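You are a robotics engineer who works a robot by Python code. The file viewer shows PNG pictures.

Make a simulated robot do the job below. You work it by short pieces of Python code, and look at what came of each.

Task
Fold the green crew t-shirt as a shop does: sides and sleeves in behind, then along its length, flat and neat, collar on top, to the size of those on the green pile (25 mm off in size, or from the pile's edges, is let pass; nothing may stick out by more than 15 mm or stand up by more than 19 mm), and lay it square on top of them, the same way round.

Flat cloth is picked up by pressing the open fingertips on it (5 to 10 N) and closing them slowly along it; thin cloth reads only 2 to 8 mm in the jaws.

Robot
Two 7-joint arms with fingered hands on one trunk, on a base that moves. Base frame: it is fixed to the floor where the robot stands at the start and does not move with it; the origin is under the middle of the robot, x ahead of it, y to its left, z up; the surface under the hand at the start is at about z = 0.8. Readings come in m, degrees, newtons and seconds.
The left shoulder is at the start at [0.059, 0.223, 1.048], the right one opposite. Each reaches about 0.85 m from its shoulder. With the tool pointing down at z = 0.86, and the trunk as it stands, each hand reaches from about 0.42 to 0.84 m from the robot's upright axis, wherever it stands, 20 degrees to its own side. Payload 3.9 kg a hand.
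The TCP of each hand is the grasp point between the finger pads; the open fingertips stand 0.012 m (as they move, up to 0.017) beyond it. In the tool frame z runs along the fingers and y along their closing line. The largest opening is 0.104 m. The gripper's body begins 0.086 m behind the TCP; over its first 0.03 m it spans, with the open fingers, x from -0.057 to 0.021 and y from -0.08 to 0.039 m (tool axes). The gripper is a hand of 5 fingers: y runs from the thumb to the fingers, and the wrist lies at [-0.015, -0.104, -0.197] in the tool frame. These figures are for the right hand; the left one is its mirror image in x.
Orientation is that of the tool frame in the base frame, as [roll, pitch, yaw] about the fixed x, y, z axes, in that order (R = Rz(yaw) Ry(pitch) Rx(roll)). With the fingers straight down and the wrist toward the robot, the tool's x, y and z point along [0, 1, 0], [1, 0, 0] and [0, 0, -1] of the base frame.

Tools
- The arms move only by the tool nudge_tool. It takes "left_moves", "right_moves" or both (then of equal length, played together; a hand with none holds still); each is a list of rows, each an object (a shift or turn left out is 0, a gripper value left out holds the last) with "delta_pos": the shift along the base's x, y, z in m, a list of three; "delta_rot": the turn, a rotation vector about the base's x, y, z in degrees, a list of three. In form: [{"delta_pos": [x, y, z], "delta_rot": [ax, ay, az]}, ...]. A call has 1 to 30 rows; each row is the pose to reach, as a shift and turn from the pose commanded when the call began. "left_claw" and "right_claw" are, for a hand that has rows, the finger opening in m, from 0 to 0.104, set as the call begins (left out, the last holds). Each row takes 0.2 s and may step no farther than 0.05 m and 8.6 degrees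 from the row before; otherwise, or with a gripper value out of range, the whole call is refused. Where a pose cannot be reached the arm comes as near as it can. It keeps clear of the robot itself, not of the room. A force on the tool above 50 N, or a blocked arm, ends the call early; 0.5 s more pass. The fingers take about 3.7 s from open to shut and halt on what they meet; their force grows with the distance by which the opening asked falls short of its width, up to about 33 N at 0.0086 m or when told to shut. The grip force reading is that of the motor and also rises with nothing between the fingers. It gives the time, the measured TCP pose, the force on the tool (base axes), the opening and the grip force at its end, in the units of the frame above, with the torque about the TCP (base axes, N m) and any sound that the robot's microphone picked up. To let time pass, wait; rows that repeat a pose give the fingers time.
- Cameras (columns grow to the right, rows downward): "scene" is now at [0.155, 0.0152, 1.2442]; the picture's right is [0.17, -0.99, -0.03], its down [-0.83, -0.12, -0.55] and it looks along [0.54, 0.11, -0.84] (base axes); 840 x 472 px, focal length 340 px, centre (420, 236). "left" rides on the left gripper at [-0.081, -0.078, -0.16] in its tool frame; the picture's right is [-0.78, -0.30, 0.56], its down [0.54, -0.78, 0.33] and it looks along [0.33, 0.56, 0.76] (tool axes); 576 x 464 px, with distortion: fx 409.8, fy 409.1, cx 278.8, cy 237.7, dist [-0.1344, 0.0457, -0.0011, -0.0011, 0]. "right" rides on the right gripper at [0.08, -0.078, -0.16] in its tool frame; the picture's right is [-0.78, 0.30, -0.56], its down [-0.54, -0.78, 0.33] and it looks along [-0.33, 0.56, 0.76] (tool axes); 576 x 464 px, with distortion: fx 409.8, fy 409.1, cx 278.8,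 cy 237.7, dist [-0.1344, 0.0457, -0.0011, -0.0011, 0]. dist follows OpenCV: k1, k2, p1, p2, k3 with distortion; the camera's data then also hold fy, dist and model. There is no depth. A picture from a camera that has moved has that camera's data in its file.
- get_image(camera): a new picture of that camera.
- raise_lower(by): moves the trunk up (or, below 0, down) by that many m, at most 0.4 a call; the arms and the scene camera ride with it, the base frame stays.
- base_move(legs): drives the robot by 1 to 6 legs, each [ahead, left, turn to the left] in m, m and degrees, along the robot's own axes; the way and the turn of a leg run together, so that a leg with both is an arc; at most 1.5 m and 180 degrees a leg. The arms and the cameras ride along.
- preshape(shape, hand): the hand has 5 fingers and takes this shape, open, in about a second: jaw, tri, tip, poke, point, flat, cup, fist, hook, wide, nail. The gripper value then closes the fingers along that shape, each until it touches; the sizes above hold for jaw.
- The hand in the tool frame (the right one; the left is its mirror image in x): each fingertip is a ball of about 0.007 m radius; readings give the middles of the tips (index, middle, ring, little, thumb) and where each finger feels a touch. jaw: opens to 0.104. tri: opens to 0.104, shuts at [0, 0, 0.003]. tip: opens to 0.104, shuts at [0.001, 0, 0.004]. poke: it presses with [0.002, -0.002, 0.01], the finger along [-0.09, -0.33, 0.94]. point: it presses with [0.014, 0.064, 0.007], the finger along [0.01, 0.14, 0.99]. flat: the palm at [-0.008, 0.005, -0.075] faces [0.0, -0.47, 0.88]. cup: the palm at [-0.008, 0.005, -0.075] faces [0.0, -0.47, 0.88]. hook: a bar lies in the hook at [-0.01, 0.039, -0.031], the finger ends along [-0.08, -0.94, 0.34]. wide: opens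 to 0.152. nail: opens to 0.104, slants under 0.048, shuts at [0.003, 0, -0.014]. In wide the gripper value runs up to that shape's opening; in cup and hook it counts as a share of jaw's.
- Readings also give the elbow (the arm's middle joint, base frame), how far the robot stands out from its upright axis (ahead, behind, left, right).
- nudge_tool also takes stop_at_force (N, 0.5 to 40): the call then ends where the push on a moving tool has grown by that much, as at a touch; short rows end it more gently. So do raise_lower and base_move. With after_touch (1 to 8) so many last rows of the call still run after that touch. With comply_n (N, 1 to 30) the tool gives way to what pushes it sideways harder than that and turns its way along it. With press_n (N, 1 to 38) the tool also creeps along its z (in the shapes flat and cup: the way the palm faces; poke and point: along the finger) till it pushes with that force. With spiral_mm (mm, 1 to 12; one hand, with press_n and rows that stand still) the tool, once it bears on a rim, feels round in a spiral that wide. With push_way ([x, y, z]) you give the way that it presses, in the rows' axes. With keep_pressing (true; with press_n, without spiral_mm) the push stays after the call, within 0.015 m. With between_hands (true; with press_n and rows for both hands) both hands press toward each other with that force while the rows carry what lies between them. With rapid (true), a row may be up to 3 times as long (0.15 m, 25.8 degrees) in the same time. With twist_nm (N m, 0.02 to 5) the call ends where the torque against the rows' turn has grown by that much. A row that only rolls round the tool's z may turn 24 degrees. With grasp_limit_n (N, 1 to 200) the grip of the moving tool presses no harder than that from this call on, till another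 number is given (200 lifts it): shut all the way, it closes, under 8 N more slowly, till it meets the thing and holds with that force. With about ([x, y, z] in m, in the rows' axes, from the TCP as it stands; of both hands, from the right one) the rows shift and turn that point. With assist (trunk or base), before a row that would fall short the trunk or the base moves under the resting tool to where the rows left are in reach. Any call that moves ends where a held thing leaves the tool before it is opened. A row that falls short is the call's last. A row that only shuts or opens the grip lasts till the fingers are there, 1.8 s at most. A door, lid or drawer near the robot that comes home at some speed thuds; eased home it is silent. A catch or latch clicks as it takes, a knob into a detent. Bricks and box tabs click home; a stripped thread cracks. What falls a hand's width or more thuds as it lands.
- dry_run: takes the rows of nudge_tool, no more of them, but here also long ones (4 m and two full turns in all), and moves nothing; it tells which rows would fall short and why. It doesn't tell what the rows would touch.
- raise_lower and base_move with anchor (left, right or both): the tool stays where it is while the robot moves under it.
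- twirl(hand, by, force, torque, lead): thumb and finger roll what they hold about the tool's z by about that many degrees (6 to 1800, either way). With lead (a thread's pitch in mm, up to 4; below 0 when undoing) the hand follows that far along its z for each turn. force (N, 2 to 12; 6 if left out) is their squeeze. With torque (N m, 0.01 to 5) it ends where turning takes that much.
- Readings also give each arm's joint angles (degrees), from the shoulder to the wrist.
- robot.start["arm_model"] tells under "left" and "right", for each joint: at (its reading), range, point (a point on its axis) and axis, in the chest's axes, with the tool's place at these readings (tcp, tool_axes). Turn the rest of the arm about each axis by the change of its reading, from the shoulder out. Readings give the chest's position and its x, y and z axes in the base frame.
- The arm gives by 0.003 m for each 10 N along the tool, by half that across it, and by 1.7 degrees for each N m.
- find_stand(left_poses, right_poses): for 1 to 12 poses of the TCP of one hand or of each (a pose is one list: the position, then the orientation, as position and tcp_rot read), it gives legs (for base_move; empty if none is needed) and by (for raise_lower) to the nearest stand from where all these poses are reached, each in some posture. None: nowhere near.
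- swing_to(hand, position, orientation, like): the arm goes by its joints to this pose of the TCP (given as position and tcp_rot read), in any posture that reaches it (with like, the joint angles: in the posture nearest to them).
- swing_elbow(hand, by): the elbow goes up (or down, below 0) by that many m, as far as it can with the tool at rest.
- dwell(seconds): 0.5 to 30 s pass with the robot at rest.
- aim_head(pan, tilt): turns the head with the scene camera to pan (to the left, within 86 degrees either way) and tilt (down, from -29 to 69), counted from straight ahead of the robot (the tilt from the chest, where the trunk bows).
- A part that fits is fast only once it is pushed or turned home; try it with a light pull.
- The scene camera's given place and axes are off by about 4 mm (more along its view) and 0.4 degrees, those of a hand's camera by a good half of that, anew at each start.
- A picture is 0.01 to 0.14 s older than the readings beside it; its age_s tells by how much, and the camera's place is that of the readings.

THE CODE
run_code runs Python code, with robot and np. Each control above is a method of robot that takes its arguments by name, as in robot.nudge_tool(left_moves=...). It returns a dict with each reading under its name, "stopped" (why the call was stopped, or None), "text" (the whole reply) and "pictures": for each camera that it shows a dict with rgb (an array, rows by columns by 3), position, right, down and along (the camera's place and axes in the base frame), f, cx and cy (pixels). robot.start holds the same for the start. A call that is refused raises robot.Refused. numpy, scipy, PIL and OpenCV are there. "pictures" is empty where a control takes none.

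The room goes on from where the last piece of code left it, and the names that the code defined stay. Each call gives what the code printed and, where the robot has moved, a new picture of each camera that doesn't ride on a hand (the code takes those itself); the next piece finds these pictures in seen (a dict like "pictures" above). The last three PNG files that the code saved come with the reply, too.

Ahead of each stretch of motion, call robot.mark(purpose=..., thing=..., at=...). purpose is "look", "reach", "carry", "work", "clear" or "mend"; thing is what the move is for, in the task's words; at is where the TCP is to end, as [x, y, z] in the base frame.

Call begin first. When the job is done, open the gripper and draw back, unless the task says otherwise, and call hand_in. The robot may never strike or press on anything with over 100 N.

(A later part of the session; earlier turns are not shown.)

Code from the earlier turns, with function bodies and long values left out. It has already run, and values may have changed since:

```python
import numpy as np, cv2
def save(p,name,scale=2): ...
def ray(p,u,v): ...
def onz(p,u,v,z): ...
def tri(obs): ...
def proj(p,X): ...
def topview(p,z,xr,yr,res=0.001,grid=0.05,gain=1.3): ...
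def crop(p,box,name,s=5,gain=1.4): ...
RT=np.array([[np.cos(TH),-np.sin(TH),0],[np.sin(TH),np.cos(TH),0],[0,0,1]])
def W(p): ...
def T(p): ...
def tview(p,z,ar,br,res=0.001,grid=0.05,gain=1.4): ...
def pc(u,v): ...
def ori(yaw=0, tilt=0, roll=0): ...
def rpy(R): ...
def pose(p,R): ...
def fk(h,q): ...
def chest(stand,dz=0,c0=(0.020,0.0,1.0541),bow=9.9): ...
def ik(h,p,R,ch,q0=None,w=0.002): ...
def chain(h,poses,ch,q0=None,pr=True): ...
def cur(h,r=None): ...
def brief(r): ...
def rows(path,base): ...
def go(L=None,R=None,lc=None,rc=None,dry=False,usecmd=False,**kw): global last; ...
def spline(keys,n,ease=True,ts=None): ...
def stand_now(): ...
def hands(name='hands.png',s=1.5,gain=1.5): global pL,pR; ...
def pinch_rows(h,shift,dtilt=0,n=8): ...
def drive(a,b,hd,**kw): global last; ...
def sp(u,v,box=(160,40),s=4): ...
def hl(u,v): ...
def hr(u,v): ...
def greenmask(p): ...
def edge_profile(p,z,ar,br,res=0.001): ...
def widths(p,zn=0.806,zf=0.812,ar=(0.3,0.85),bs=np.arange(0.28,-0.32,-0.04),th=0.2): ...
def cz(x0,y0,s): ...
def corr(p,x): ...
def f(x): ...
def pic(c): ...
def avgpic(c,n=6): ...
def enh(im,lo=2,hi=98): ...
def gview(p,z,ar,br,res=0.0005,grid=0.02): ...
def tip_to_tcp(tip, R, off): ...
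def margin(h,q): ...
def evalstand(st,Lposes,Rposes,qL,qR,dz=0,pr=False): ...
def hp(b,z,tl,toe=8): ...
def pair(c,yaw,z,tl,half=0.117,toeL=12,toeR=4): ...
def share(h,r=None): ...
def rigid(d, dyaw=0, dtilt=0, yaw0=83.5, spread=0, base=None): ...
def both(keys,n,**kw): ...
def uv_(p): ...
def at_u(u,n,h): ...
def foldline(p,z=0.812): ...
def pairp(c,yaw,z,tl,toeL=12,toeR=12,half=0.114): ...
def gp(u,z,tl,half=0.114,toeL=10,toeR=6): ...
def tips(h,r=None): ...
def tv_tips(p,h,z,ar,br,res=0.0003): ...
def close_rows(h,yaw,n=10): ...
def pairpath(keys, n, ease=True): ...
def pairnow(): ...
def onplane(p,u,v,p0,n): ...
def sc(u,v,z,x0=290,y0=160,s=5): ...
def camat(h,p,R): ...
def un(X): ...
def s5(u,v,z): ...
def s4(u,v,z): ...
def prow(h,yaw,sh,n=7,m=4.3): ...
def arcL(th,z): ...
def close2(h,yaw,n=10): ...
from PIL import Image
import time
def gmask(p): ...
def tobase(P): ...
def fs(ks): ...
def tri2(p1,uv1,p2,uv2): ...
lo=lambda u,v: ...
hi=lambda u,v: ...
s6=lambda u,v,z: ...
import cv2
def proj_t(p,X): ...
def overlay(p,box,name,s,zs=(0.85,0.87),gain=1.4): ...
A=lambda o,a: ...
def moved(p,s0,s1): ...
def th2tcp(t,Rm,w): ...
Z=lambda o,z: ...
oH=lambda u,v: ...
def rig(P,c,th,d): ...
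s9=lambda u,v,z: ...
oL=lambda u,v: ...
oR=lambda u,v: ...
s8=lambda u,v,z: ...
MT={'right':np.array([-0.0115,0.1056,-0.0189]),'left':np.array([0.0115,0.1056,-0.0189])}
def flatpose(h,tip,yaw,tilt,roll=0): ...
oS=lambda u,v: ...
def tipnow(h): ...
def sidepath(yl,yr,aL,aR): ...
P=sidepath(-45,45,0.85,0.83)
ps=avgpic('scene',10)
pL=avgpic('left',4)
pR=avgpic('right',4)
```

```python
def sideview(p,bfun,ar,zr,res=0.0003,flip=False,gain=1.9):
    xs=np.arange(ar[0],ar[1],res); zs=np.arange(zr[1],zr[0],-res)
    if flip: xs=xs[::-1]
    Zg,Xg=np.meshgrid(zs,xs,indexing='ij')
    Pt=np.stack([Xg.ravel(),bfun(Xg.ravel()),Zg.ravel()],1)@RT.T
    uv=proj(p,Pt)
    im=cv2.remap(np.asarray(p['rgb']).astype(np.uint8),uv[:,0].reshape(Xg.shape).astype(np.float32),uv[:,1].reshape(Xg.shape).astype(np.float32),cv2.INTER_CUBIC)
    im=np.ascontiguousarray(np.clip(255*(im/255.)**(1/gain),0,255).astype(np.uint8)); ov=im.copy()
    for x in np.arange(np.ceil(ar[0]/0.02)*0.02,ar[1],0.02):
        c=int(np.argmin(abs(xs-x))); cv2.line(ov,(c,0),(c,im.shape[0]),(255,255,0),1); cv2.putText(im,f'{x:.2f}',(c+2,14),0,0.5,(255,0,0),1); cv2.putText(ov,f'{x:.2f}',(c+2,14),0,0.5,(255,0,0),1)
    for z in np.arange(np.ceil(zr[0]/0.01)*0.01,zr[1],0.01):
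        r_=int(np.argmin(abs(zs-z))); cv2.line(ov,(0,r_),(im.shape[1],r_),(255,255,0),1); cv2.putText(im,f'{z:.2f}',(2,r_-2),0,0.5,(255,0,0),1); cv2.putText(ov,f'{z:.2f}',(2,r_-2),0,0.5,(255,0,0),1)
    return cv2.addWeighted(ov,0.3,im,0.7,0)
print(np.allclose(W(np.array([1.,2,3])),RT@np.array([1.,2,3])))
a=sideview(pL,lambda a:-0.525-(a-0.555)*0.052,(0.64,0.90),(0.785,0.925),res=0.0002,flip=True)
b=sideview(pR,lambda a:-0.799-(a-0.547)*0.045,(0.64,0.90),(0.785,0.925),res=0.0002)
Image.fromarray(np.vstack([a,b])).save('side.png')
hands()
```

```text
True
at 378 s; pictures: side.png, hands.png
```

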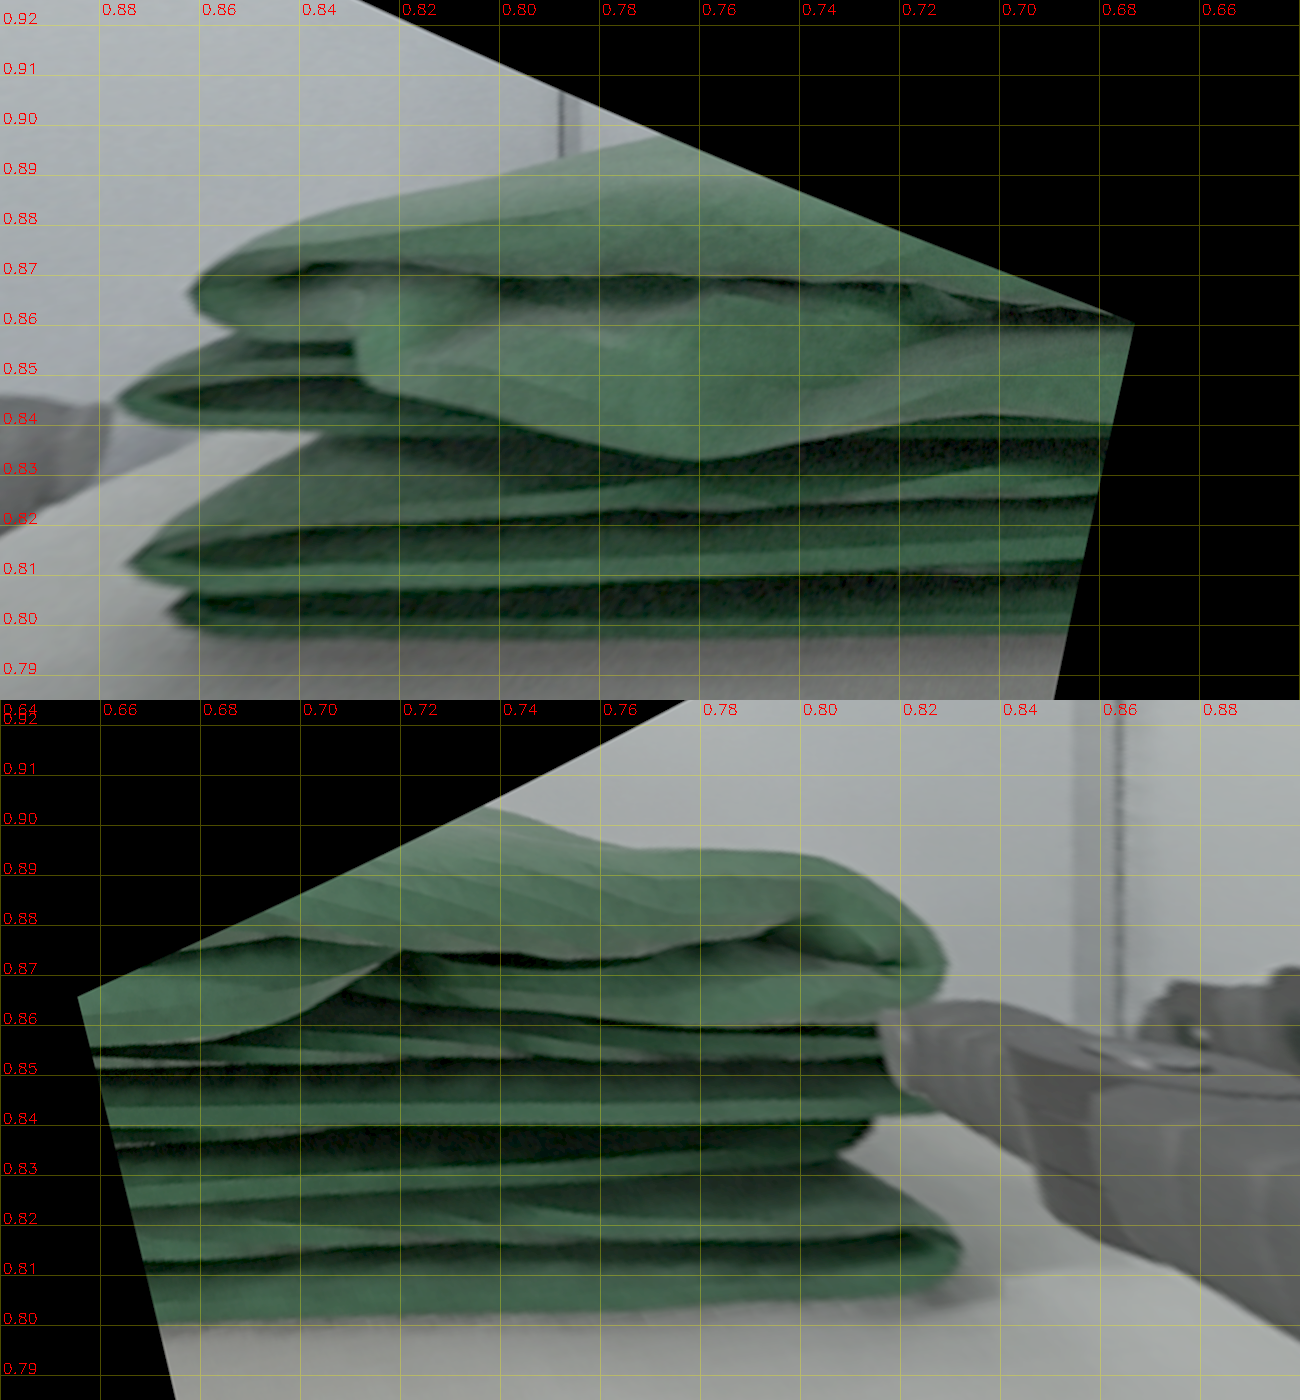

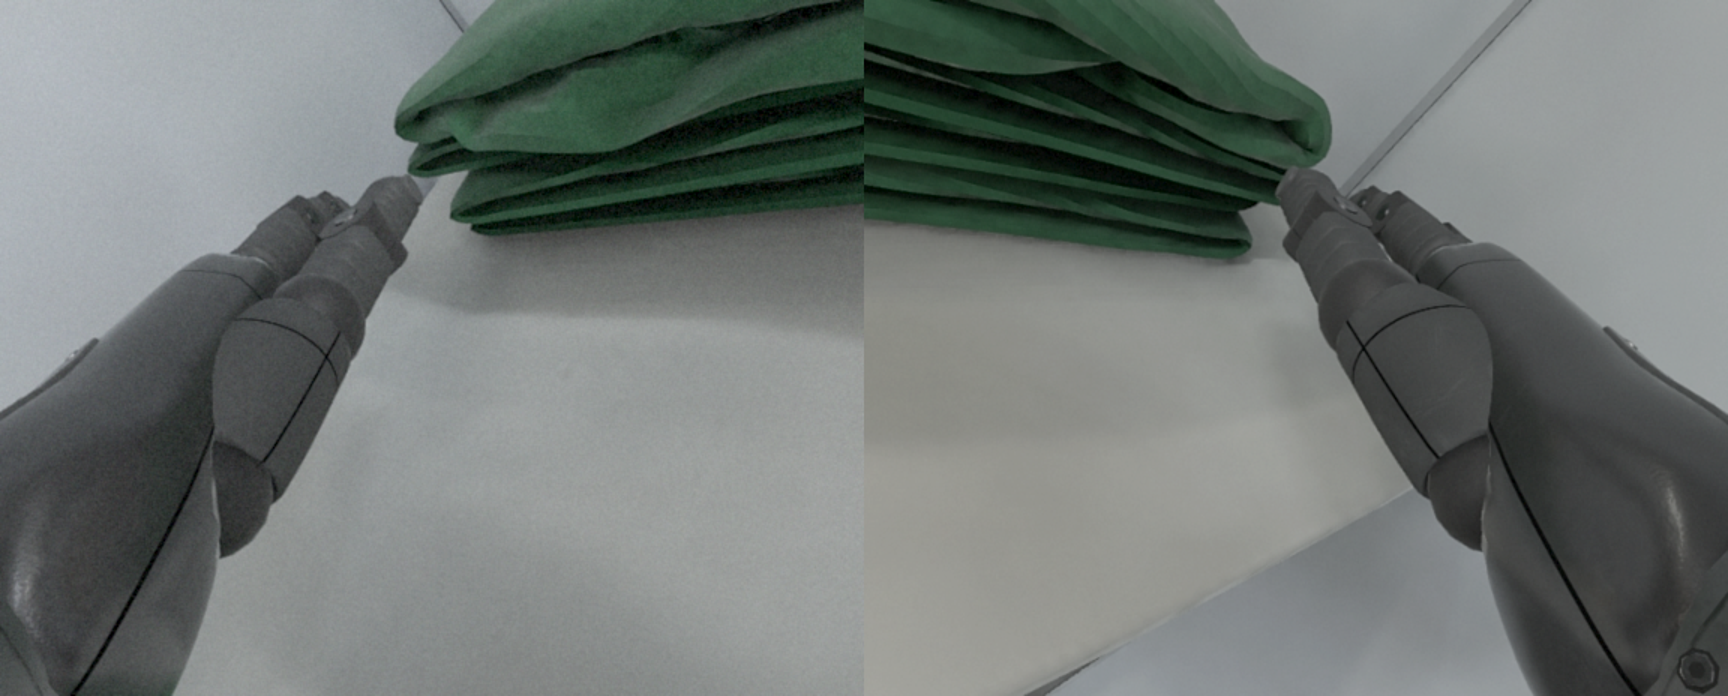

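```python
IT={'right':np.array([0.011,0.0961,-0.023]),'left':np.array([-0.011,0.0961,-0.023])}
def idxpose(h,tip,yaw,tilt,roll=0):
    Rm=ori(yaw,tilt,roll); return (np.array(tip,float)-T(Rm@IT[h]),Rm)
print(tips('left').round(3),tips('right').round(3))
L=spline([cur('left'),idxpose('left',(0.826,-0.488,0.846),-45,21),idxpose('left',(0.825,-0.503,0.836),-45,20)],5,ease=False)+[idxpose('left',(0.825,b,0.835),-45,20) for b in (-0.508,-0.511,-0.512,-0.512,-0.512,-0.512)]
R=spline([cur('right'),idxpose('right',(0.808,-0.843,0.850),45,21),idxpose('right',(0.808,-0.828,0.841),45,21)],5,ease=False)+[idxpose('right',(0.808,b,0.840),45,21) for b in (-0.822,-0.817,-0.813,-0.809,-0.806,-0.804)]
robot.mark(purpose='mend',thing='green pile',at=list(W(R[-1][0])))
d=go(L,R,dry=True)
if 'short' not in d['text']:
    go(L,R)
    print(tips('left').round(3),tips('right').round(3))
    ps=avgpic('scene',8); overlay(ps,(360,160,560,335),'cs.png',8,zs=(0.872,),gain=1.8); hands()
```

```text
[[ 0.825 -0.473  0.878]
 [ 0.851 -0.465  0.876]
 [ 0.859 -0.443  0.877]
 [ 0.857 -0.41   0.883]
 [ 0.774 -0.462  0.885]] [[ 0.806 -0.857  0.88 ]
 [ 0.83  -0.865  0.879]
 [ 0.838 -0.887  0.879]
 [ 0.836 -0.921  0.881]
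 [ 0.753 -0.868  0.886]]
every row is in reach
left fingertips at the last pose, as now bent (base frame): [[0.905, -0.349, 0.837], [0.927, -0.337, 0.835], [0.932, -0.313, 0.837], [0.924, -0.281, 0.843], [0.852, -0.348, 0.844]]
right fingertips at the last pose, as now bent (base frame): [[0.943, -0.639, 0.842], [0.968, -0.642, 0.841], [0.981, -0.663, 0.841], [0.985, -0.696, 0.845], [0.894, -0.66, 0.848]]
t 381.1 stopped None
  left [ 0.7749 -0.4459  0.7807] yaw,tilt,roll [-45.2  20.2   0.2] F [0.1 0.5 0.4] w 0.0959 gf 0.2 q [ 65  29 -75  48 119 -28 -59]
  right [ 0.7579 -0.8696  0.784 ] yaw,tilt,roll [44.6 21.  -0.1] F [ 0.4 -1.3  0. ] w 0.0959 gf 0.0 q [  78   27 -121   28   11   43   80]
  | right_touch: [[0.0174, 0.1033, -0.0218], -, -, -, -]
  | left joints allow a turn about the tool's z of: [20.0, -10.0]
  | right joints allow a turn about the tool's z of: [140.0, 0.0]
[[ 0.823 -0.512  0.837]
 [ 0.849 -0.505  0.835]
 [ 0.857 -0.482  0.837]
 [ 0.855 -0.45   0.843]
 [ 0.772 -0.501  0.845]] [[ 0.807 -0.805  0.84 ]
 [ 0.832 -0.813  0.841]
 [ 0.84  -0.835  0.841]
 [ 0.837 -0.869  0.844]
 [ 0.754 -0.816  0.848]]
at 381 s; pictures: scene, cs.png, hands.png
```

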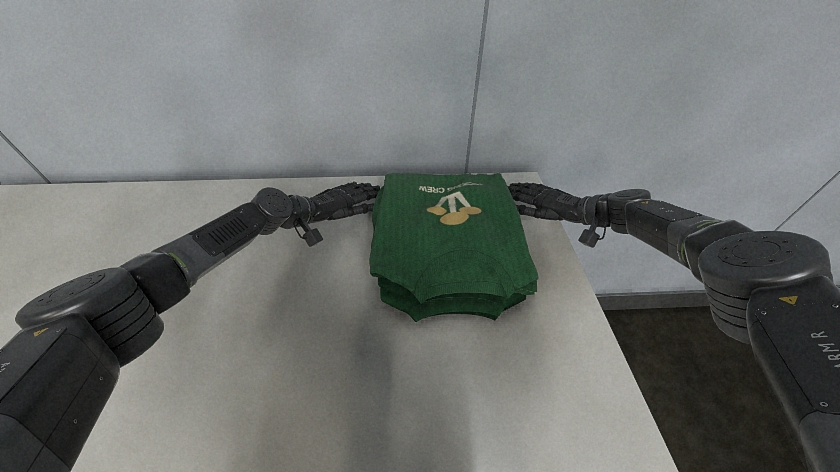

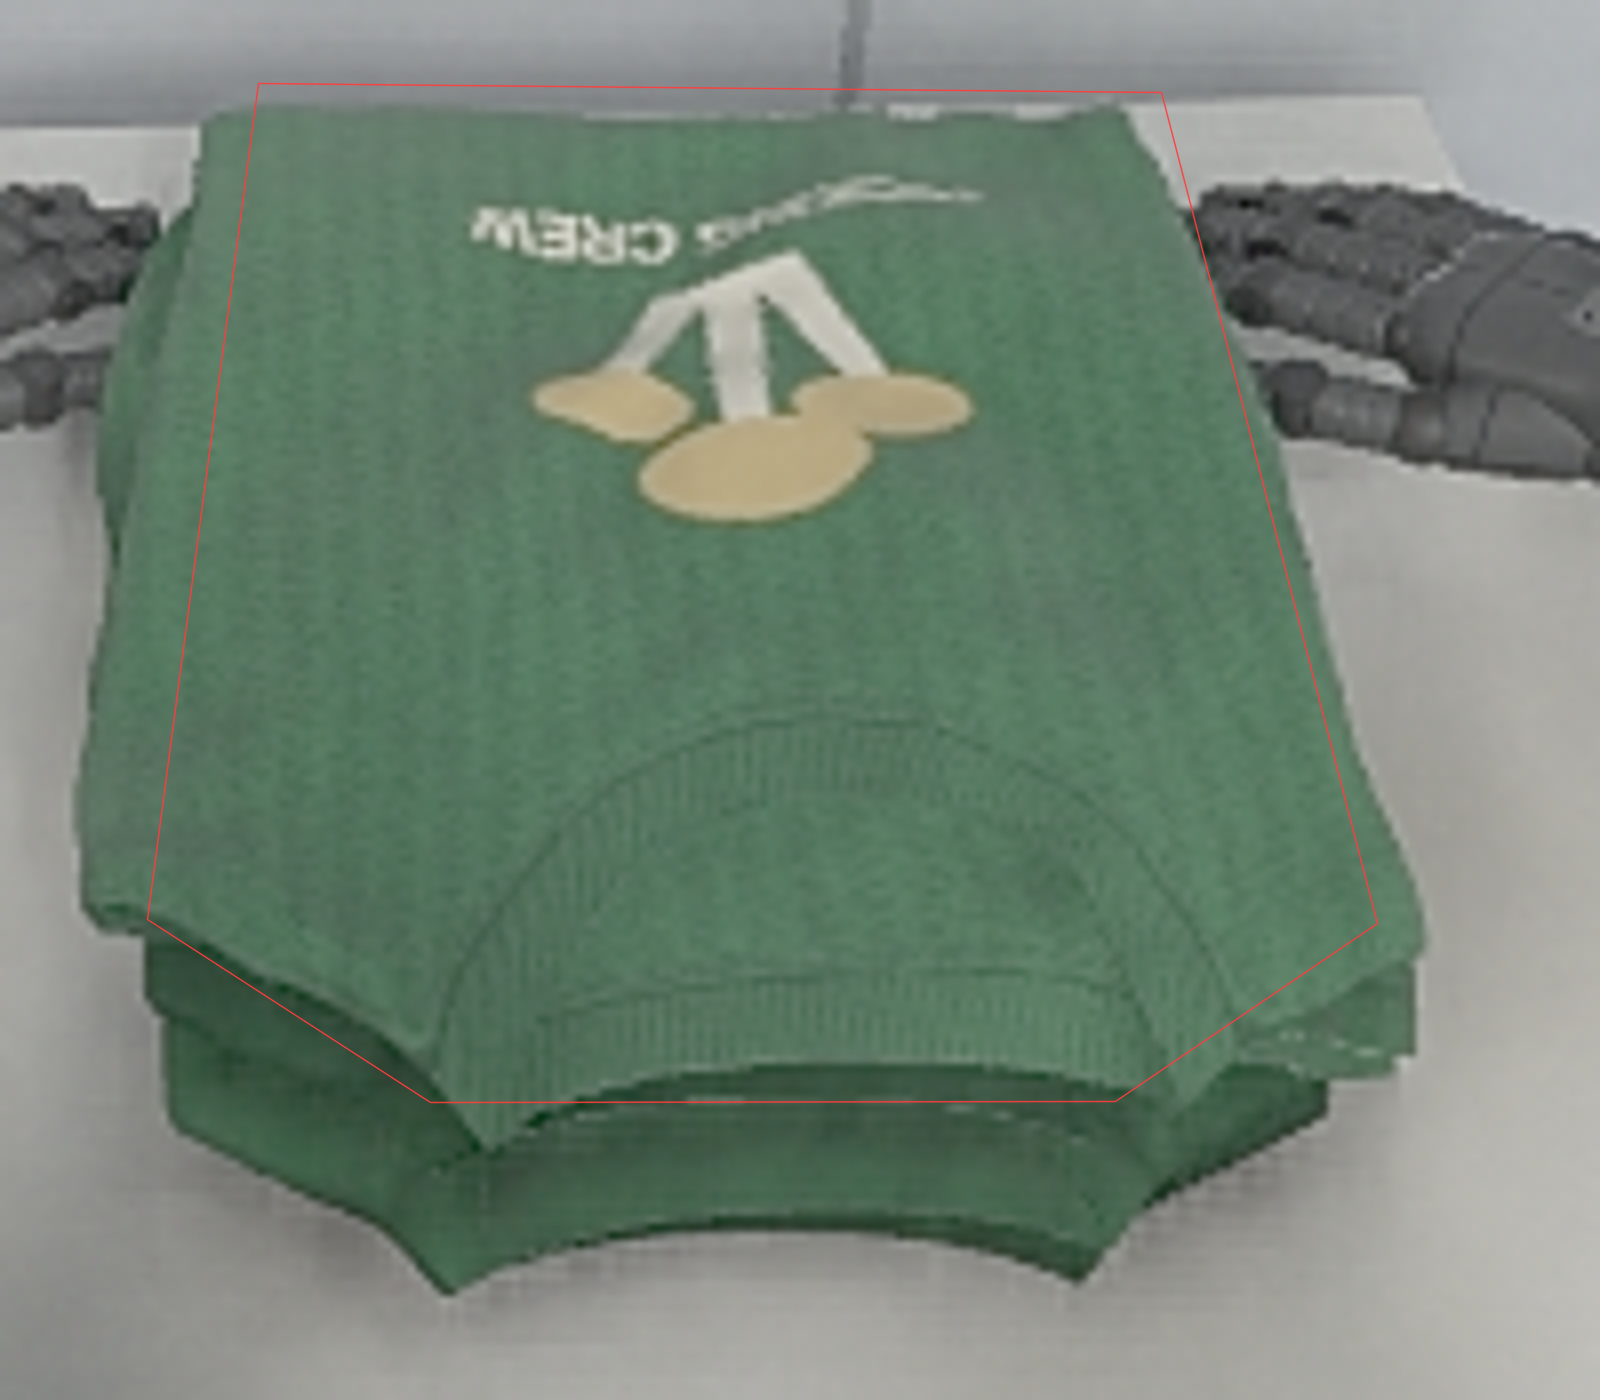

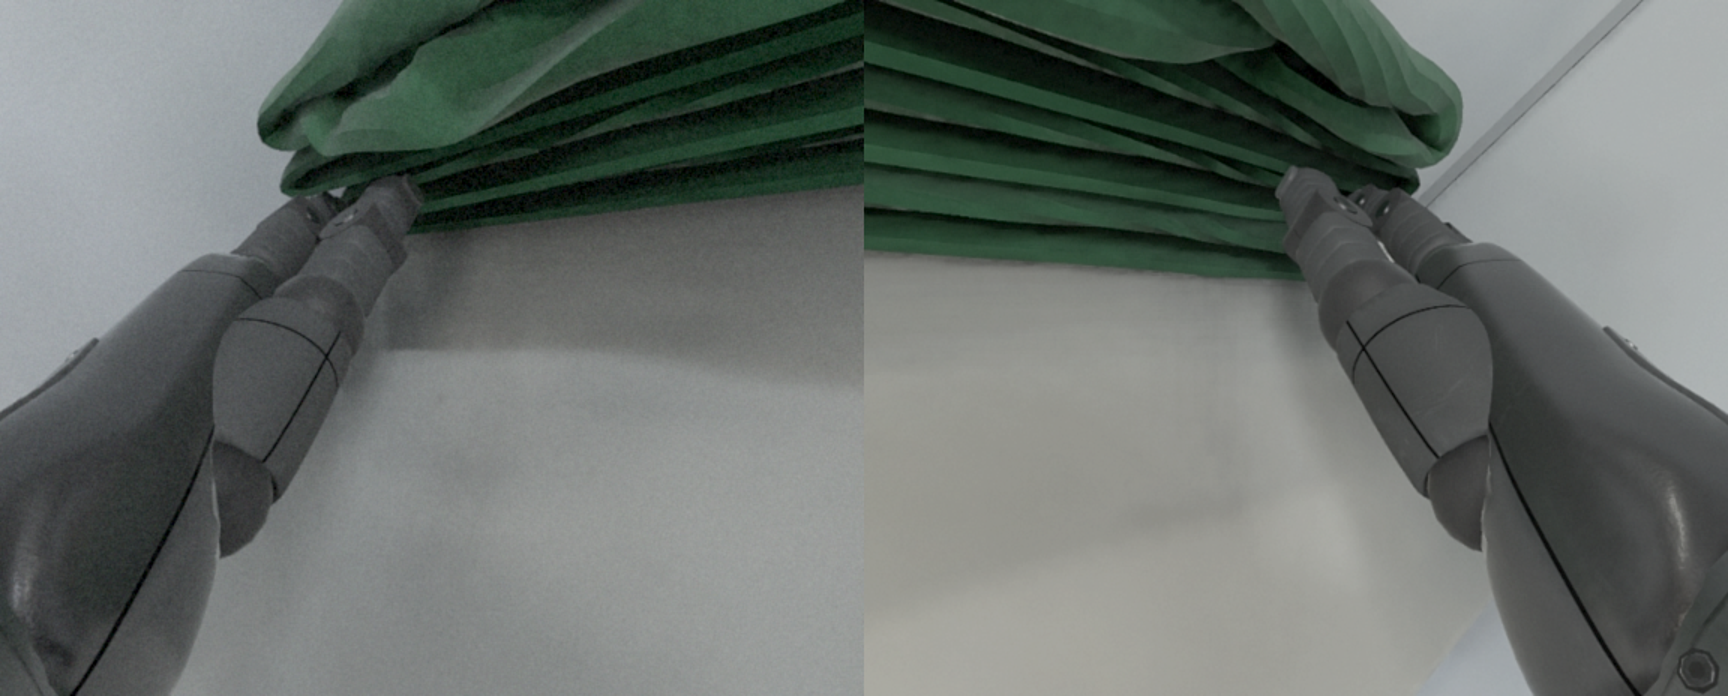

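```python
ps_sq=ps
t0=tipnow('right')
R=spline([cur('right'),flatpose('right',t0+[0,-0.018,0.004],45,21),flatpose('right',t0+[-0.002,-0.034,0.04],40,22),flatpose('right',(0.826,-0.825,0.925),28,23),flatpose('right',(0.822,-0.772,0.925),12,24),flatpose('right',(0.821,-0.753,0.903),8,24),flatpose('right',(0.821,-0.752,0.879),8,24)],14)
R+=[R[-1]]*2
print([(p+T(Rm@MT['right'])).round(3).tolist() for p,Rm in R])
print([(p+T(Rm@np.array([0.0418,0.0562,-0.0465]))).round(3).tolist() for p,Rm in R])
robot.mark(purpose='work',thing='green crew t-shirt',at=list(W(R[-1][0])))
d=go(None,R,dry=True)
```

```text
[[0.831, -0.83, 0.843], [0.831, -0.844, 0.854], [0.83, -0.848, 0.874], [0.828, -0.845, 0.893], [0.827, -0.839, 0.909], [0.826, -0.831, 0.92], [0.826, -0.821, 0.928], [0.825, -0.809, 0.931], [0.824, -0.797, 0.932], [0.823, -0.784, 0.929], [0.822, -0.77, 0.924], [0.821, -0.757, 0.916], [0.821, -0.752, 0.899], [0.821, -0.752, 0.879], [0.821, -0.752, 0.879], [0.821, -0.752, 0.879]]
[[0.754, -0.832, 0.851], [0.754, -0.844, 0.862], [0.753, -0.844, 0.881], [0.751, -0.837, 0.9], [0.751, -0.827, 0.916], [0.751, -0.813, 0.927], [0.752, -0.798, 0.934], [0.752, -0.782, 0.937], [0.753, -0.765, 0.937], [0.755, -0.747, 0.934], [0.756, -0.729, 0.929], [0.757, -0.714, 0.921], [0.758, -0.707, 0.904], [0.758, -0.707, 0.884], [0.758, -0.707, 0.884], [0.758, -0.707, 0.884]]
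every row is in reach
right fingertips at the last pose, as now bent (base frame): [[0.928, -0.566, 0.879], [0.947, -0.584, 0.88], [0.945, -0.608, 0.88], [0.928, -0.637, 0.882], [0.877, -0.554, 0.884]]
at 381 s; pictures: scene
```

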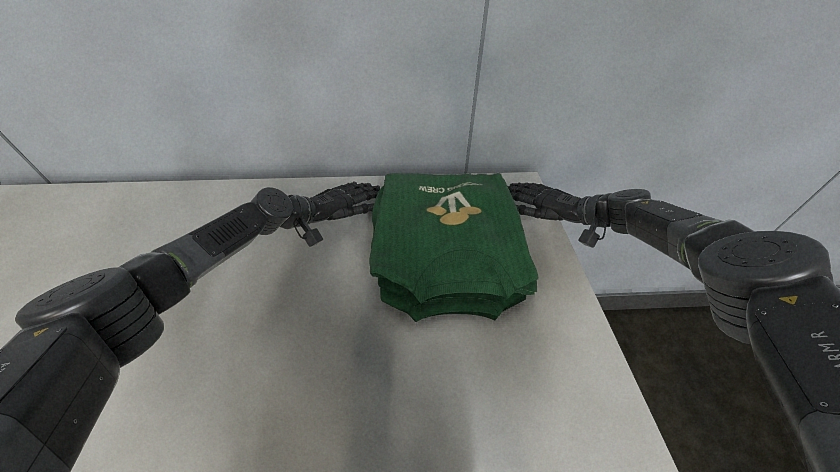

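```python
r=go(None,R)
print(tips('right').round(3)); print([l for l in r['text'].split('\n') if 'touch' in l or 'force' in l])
ps=avgpic('scene',8); ps_p0=ps; overlay(ps,(360,160,560,335),'cs.png',8,zs=(0.872,),gain=1.8)
```

```text
t 385.8 stopped None
  left [ 0.7748 -0.4455  0.7803] yaw,tilt,roll [-45.2  20.3   0.1] F [0.4 0.5 0.3] w 0.0959 gf 0.0 q [ 65  28 -75  47 120 -28 -59]
  right [ 0.7316 -0.7523  0.819 ] yaw,tilt,roll [ 8.4 23.9 -0.2] F [ 0.2 -0.4  2. ] w 0.0 gf 0.2 q [  83   33 -111   83    7  -36   98]
  | right joints allow a turn about the tool's z of: [140.0, -110.0]
[[ 0.807 -0.729  0.88 ]
 [ 0.821 -0.751  0.88 ]
 [ 0.815 -0.773  0.88 ]
 [ 0.792 -0.799  0.882]
 [ 0.758 -0.706  0.885]]
['left_ft_force: [0.3, 0.6, 0.3]', 'left_mean force: [0.21, 0.63, 0.45]', 'left_grip_force: 0.0', 'right_ft_force: [0.3, -0.4, 2.0]', 'right_mean force: [0.21, -0.36, 1.69]', 'right_grip_force: 0.2']
at 386 s; pictures: scene, cs.png
```

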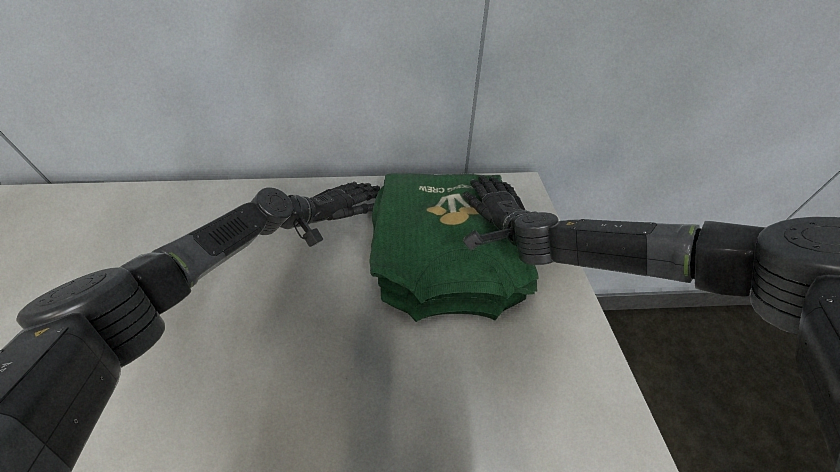

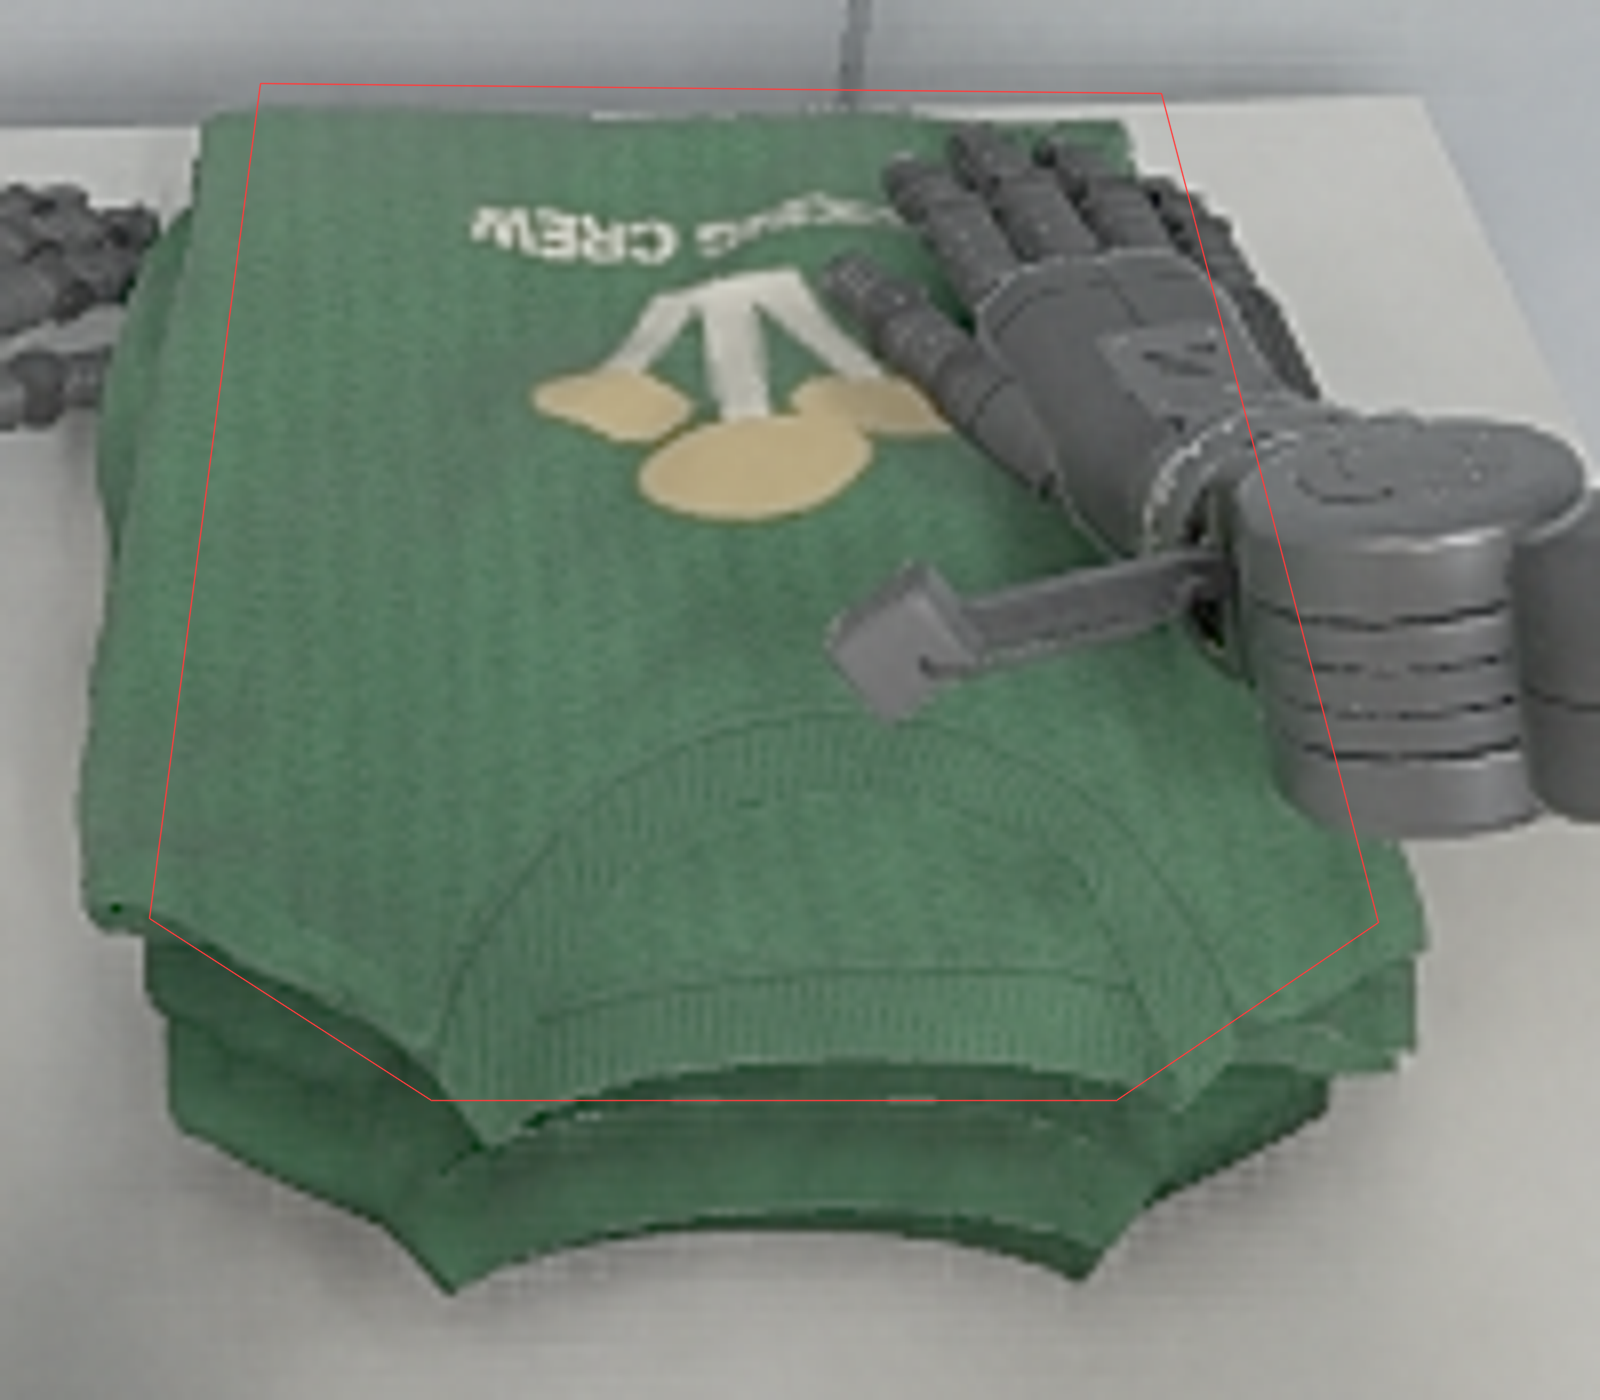

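```python
p,Rm=cur('right')
R=[(p+np.array(d),Rm) for d in ((0,0,-0.002),(0.002,0,-0.0025),(0.005,0,-0.0025),(0.008,0,-0.0025),(0.011,0,-0.0025),(0.013,0,-0.0025))]
robot.mark(purpose='work',thing='green crew t-shirt',at=list(W(R[-1][0])))
r=go(None,R)
print(tips('right').round(3)); print(T(np.array(r['right_ft_force'])))
ps=avgpic('scene',8); ps_p1=ps
crop(ps_p0,(400,160,560,335),'a.png',6,1.8); crop(ps_p1,(400,160,560,335),'b.png',6,1.8)
Image.fromarray(np.hstack([np.array(Image.open('a.png')),np.array(Image.open('b.png'))])).save('cmp.png')
```

```text
t 387.7 stopped None
  left [ 0.7747 -0.4456  0.7803] yaw,tilt,roll [-45.2  20.3   0.1] F [0.2 0.8 0.6] w 0.0959 gf 0.1 q [ 65  28 -75  47 120 -28 -59]
  right [ 0.7446 -0.7531  0.8171] yaw,tilt,roll [ 8.5 24.2 -0.2] F [-0.8 -0.4  1.9] w 0.0 gf 0.1 q [  82   32 -111   79    7  -34   97]
  | right joints allow a turn about the tool's z of: [120.0, -100.0]
[[ 0.82  -0.73   0.879]
 [ 0.834 -0.752  0.879]
 [ 0.828 -0.774  0.879]
 [ 0.805 -0.8    0.88 ]
 [ 0.771 -0.707  0.885]]
[-0.7813 -0.36    1.9   ]
at 390 s; pictures: scene, a.png, b.png, cmp.png
```

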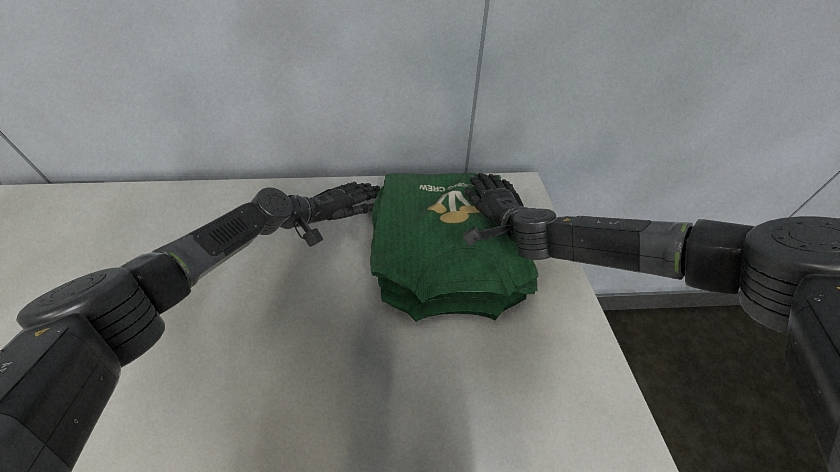

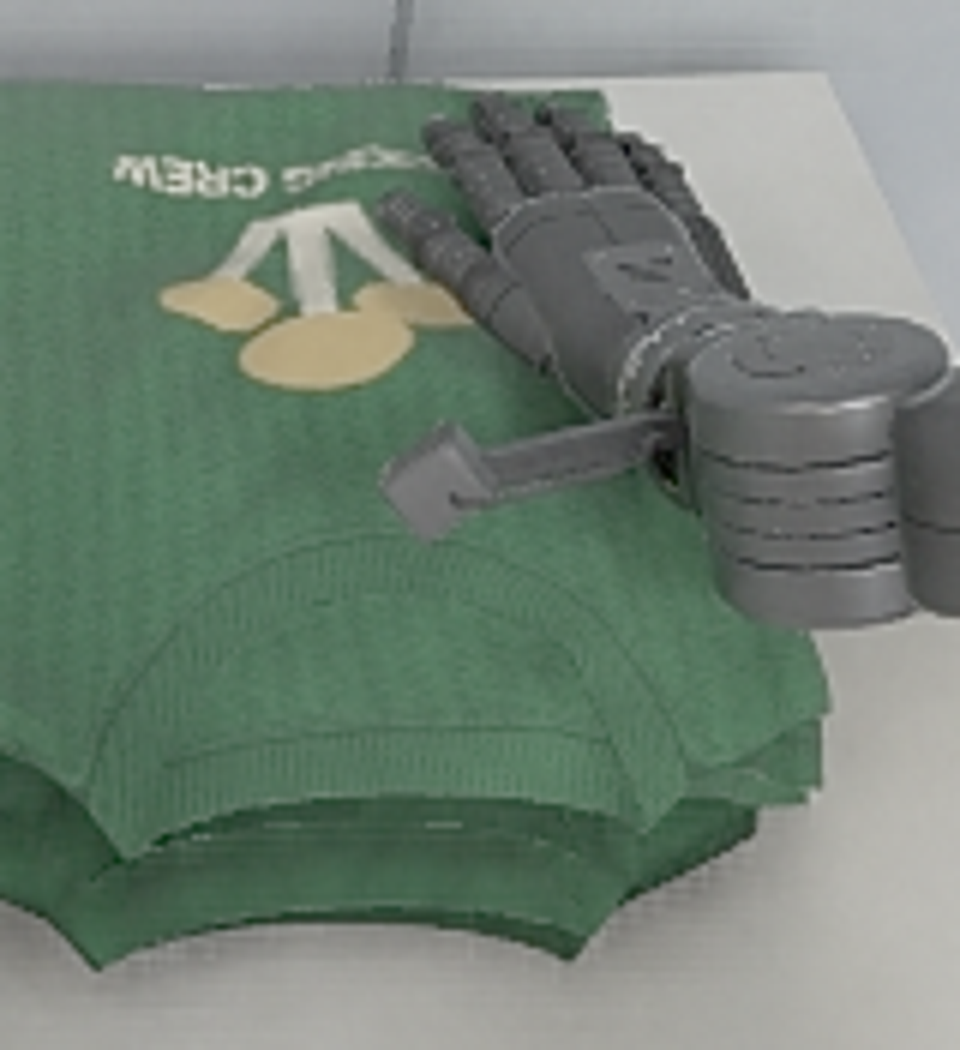

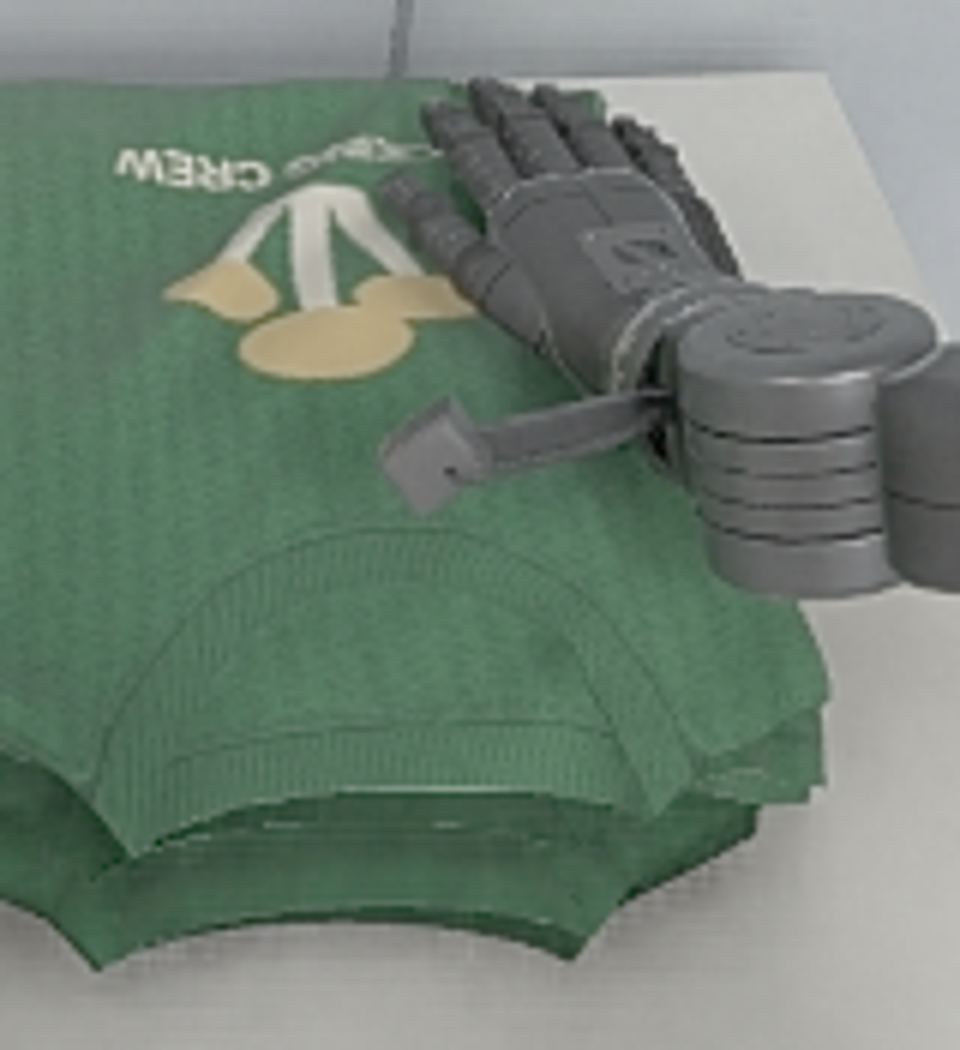

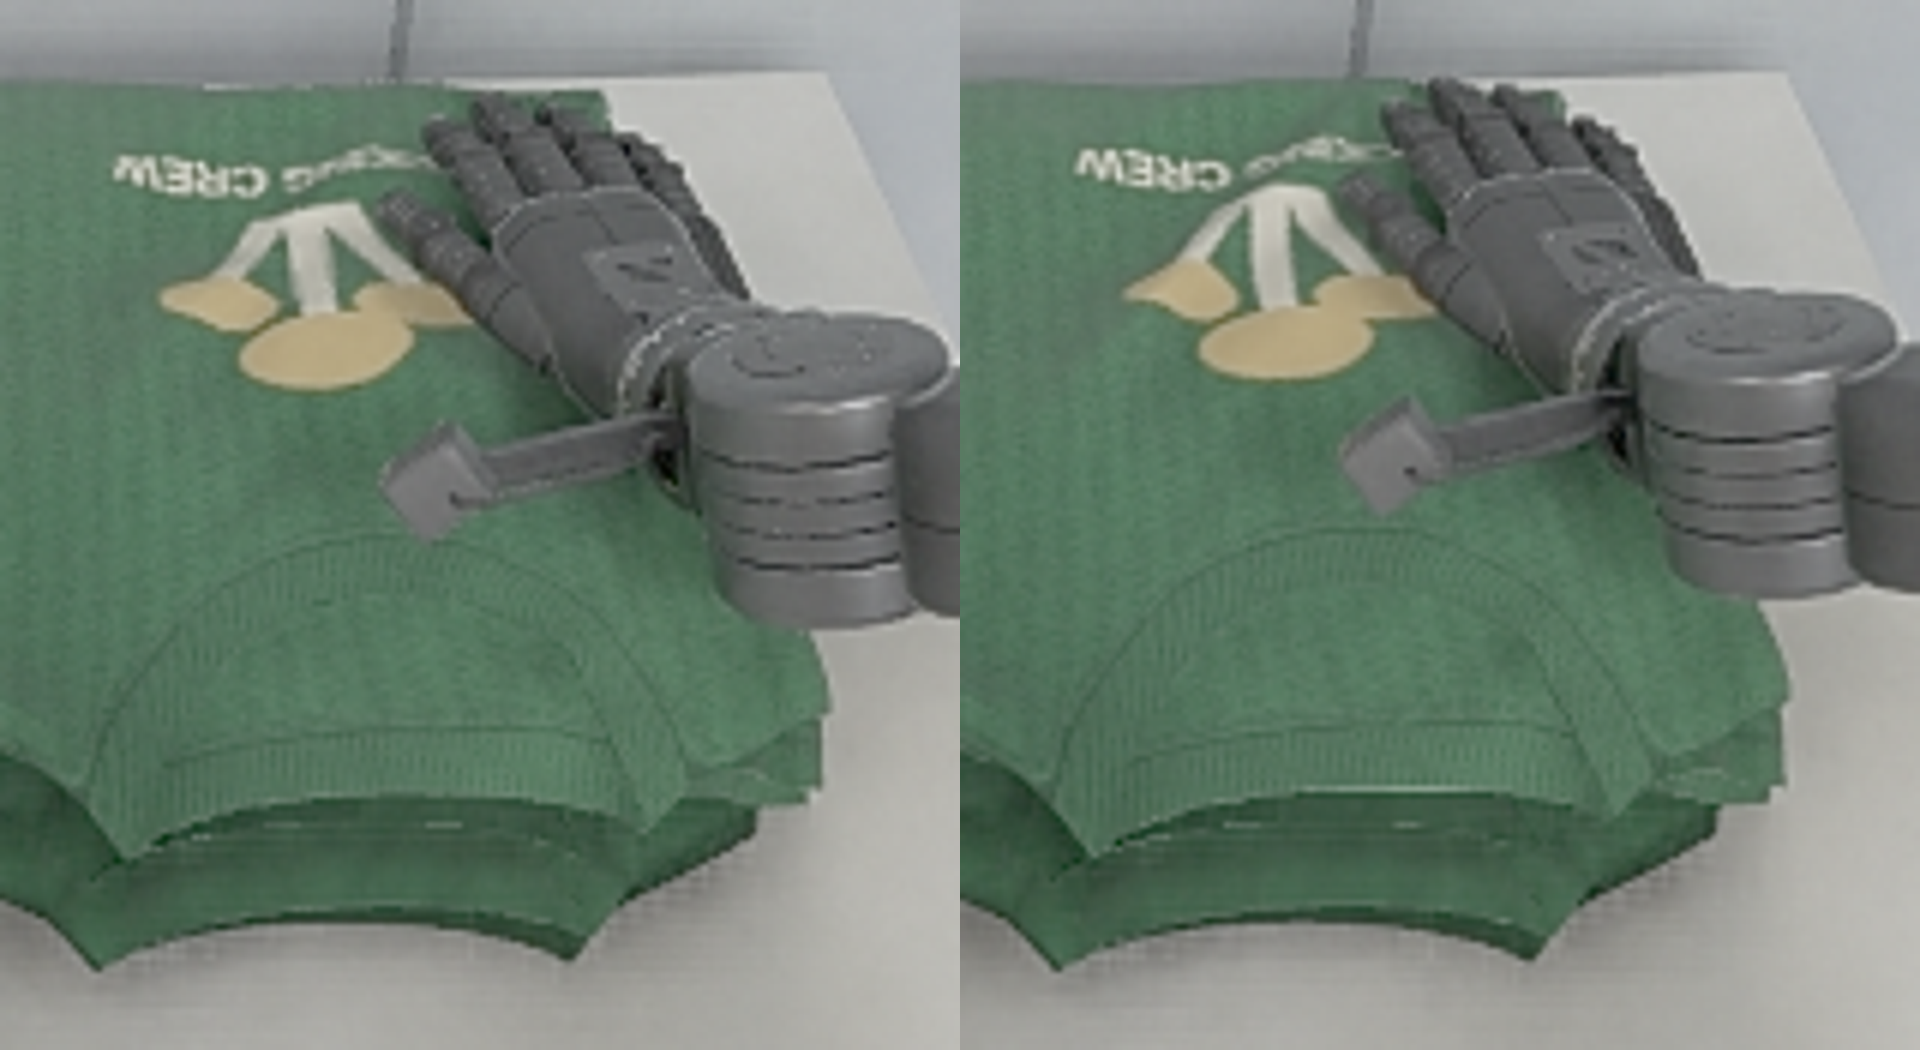

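```python
def idxnow(h): p,Rm=cur(h); return p+T(Rm@IT[h])
i0=idxnow('right')
L=spline([cur('left'),idxpose('left',(0.812,-0.493,0.838),-43,21),idxpose('left',(0.778,-0.482,0.845),-37,25),idxpose('left',(0.765,-0.490,0.850),-35,26)],7)
L+=[idxpose('left',t,-35,26) for t in ((0.765,-0.497,0.853),(0.765,-0.504,0.858),(0.765,-0.510,0.863),(0.765,-0.516,0.867),(0.765,-0.521,0.868),(0.765,-0.522,0.868),(0.765,-0.516,0.868),(0.765,-0.503,0.868),(0.765,-0.485,0.870),(0.765,-0.47,0.875))]
R=spline([cur('right'),idxpose('right',i0+[0,0,0.02],8.5,24),idxpose('right',i0+[-0.015,-0.01,0.05],10,23),idxpose('right',(0.68,-0.81,0.945),28,17),idxpose('right',(0.54,-0.85,0.915),46,11),idxpose('right',(0.495,-0.845,0.865),50,10)],17)
print([(p+T(Rm@IT['right'])).round(3).tolist() for p,Rm in R])
robot.mark(purpose='work',thing='green crew t-shirt',at=list(W(L[12][0])))
d=go(L,R,dry=True)
```

```text
[[0.82, -0.731, 0.898], [0.813, -0.735, 0.918], [0.798, -0.744, 0.934], [0.781, -0.754, 0.946], [0.762, -0.765, 0.952], [0.74, -0.778, 0.953], [0.717, -0.791, 0.95], [0.692, -0.804, 0.946], [0.666, -0.817, 0.944], [0.639, -0.828, 0.944], [0.612, -0.838, 0.943], [0.586, -0.845, 0.938], [0.561, -0.849, 0.929], [0.54, -0.85, 0.915], [0.522, -0.849, 0.897], [0.507, -0.847, 0.88], [0.495, -0.845, 0.865]]
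every row is in reach
left fingertips at the last pose, as now bent (base frame): [[0.838, -0.319, 0.877], [0.858, -0.303, 0.876], [0.859, -0.279, 0.877], [0.845, -0.249, 0.88], [0.786, -0.328, 0.88]]
right fingertips at the last pose, as now bent (base frame): [[0.644, -0.737, 0.866], [0.669, -0.739, 0.863], [0.684, -0.757, 0.865], [0.691, -0.79, 0.873], [0.601, -0.761, 0.881]]
at 391 s; pictures: scene
```

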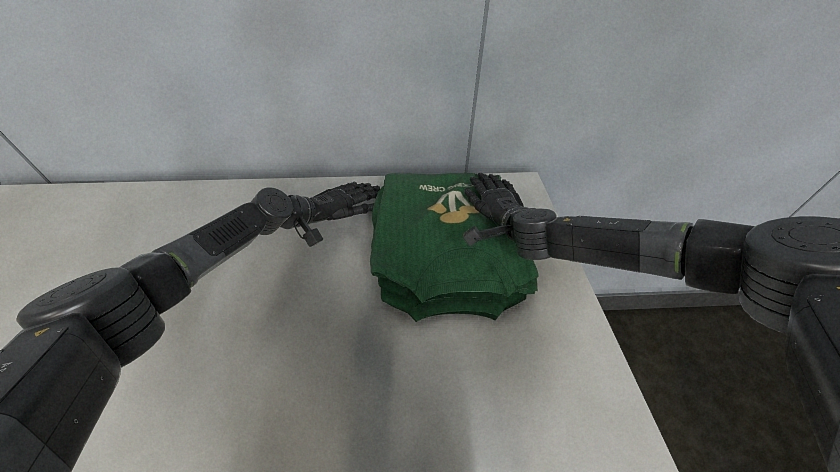

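```python
r=go(L,R)
time.sleep(0.6)
ps=avgpic('scene',10); pL=avgpic('left',3); pR=avgpic('right',3)
overlay(ps,(360,160,560,335),'cs.png',8,zs=(),gain=1.8)
crop(pL,(200,0,576,300),'cl.png',3,gain=1.8); crop(pR,(0,0,400,300),'cr.png',3,gain=2.0)
print(tips('right').round(3))
```

```text
t 394.9 stopped None
  left [ 0.7083 -0.4181  0.8123] yaw,tilt,roll [-35.   25.7   0.1] F [0.3 0.4 0.4] w 0.0959 gf 0.1 q [  88   44 -123   82  125   11  -30]
  right [ 0.4446 -0.9218  0.8249] yaw,tilt,roll [49.9 10.1 -0. ] F [-0.3 -0.7  0.7] w 0.0959 gf 0.1 q [  97   87 -125  112  124  -24  -60]
  | left joints allow a turn about the tool's z of: [0.0, -20.0]
  | right joints allow a turn about the tool's z of: [0.0, -170.0]
[[ 0.494 -0.845  0.866]
 [ 0.519 -0.852  0.863]
 [ 0.529 -0.873  0.866]
 [ 0.53  -0.906  0.873]
 [ 0.445 -0.859  0.881]]
at 395 s; pictures: scene, cs.png, cl.png, cr.png
```

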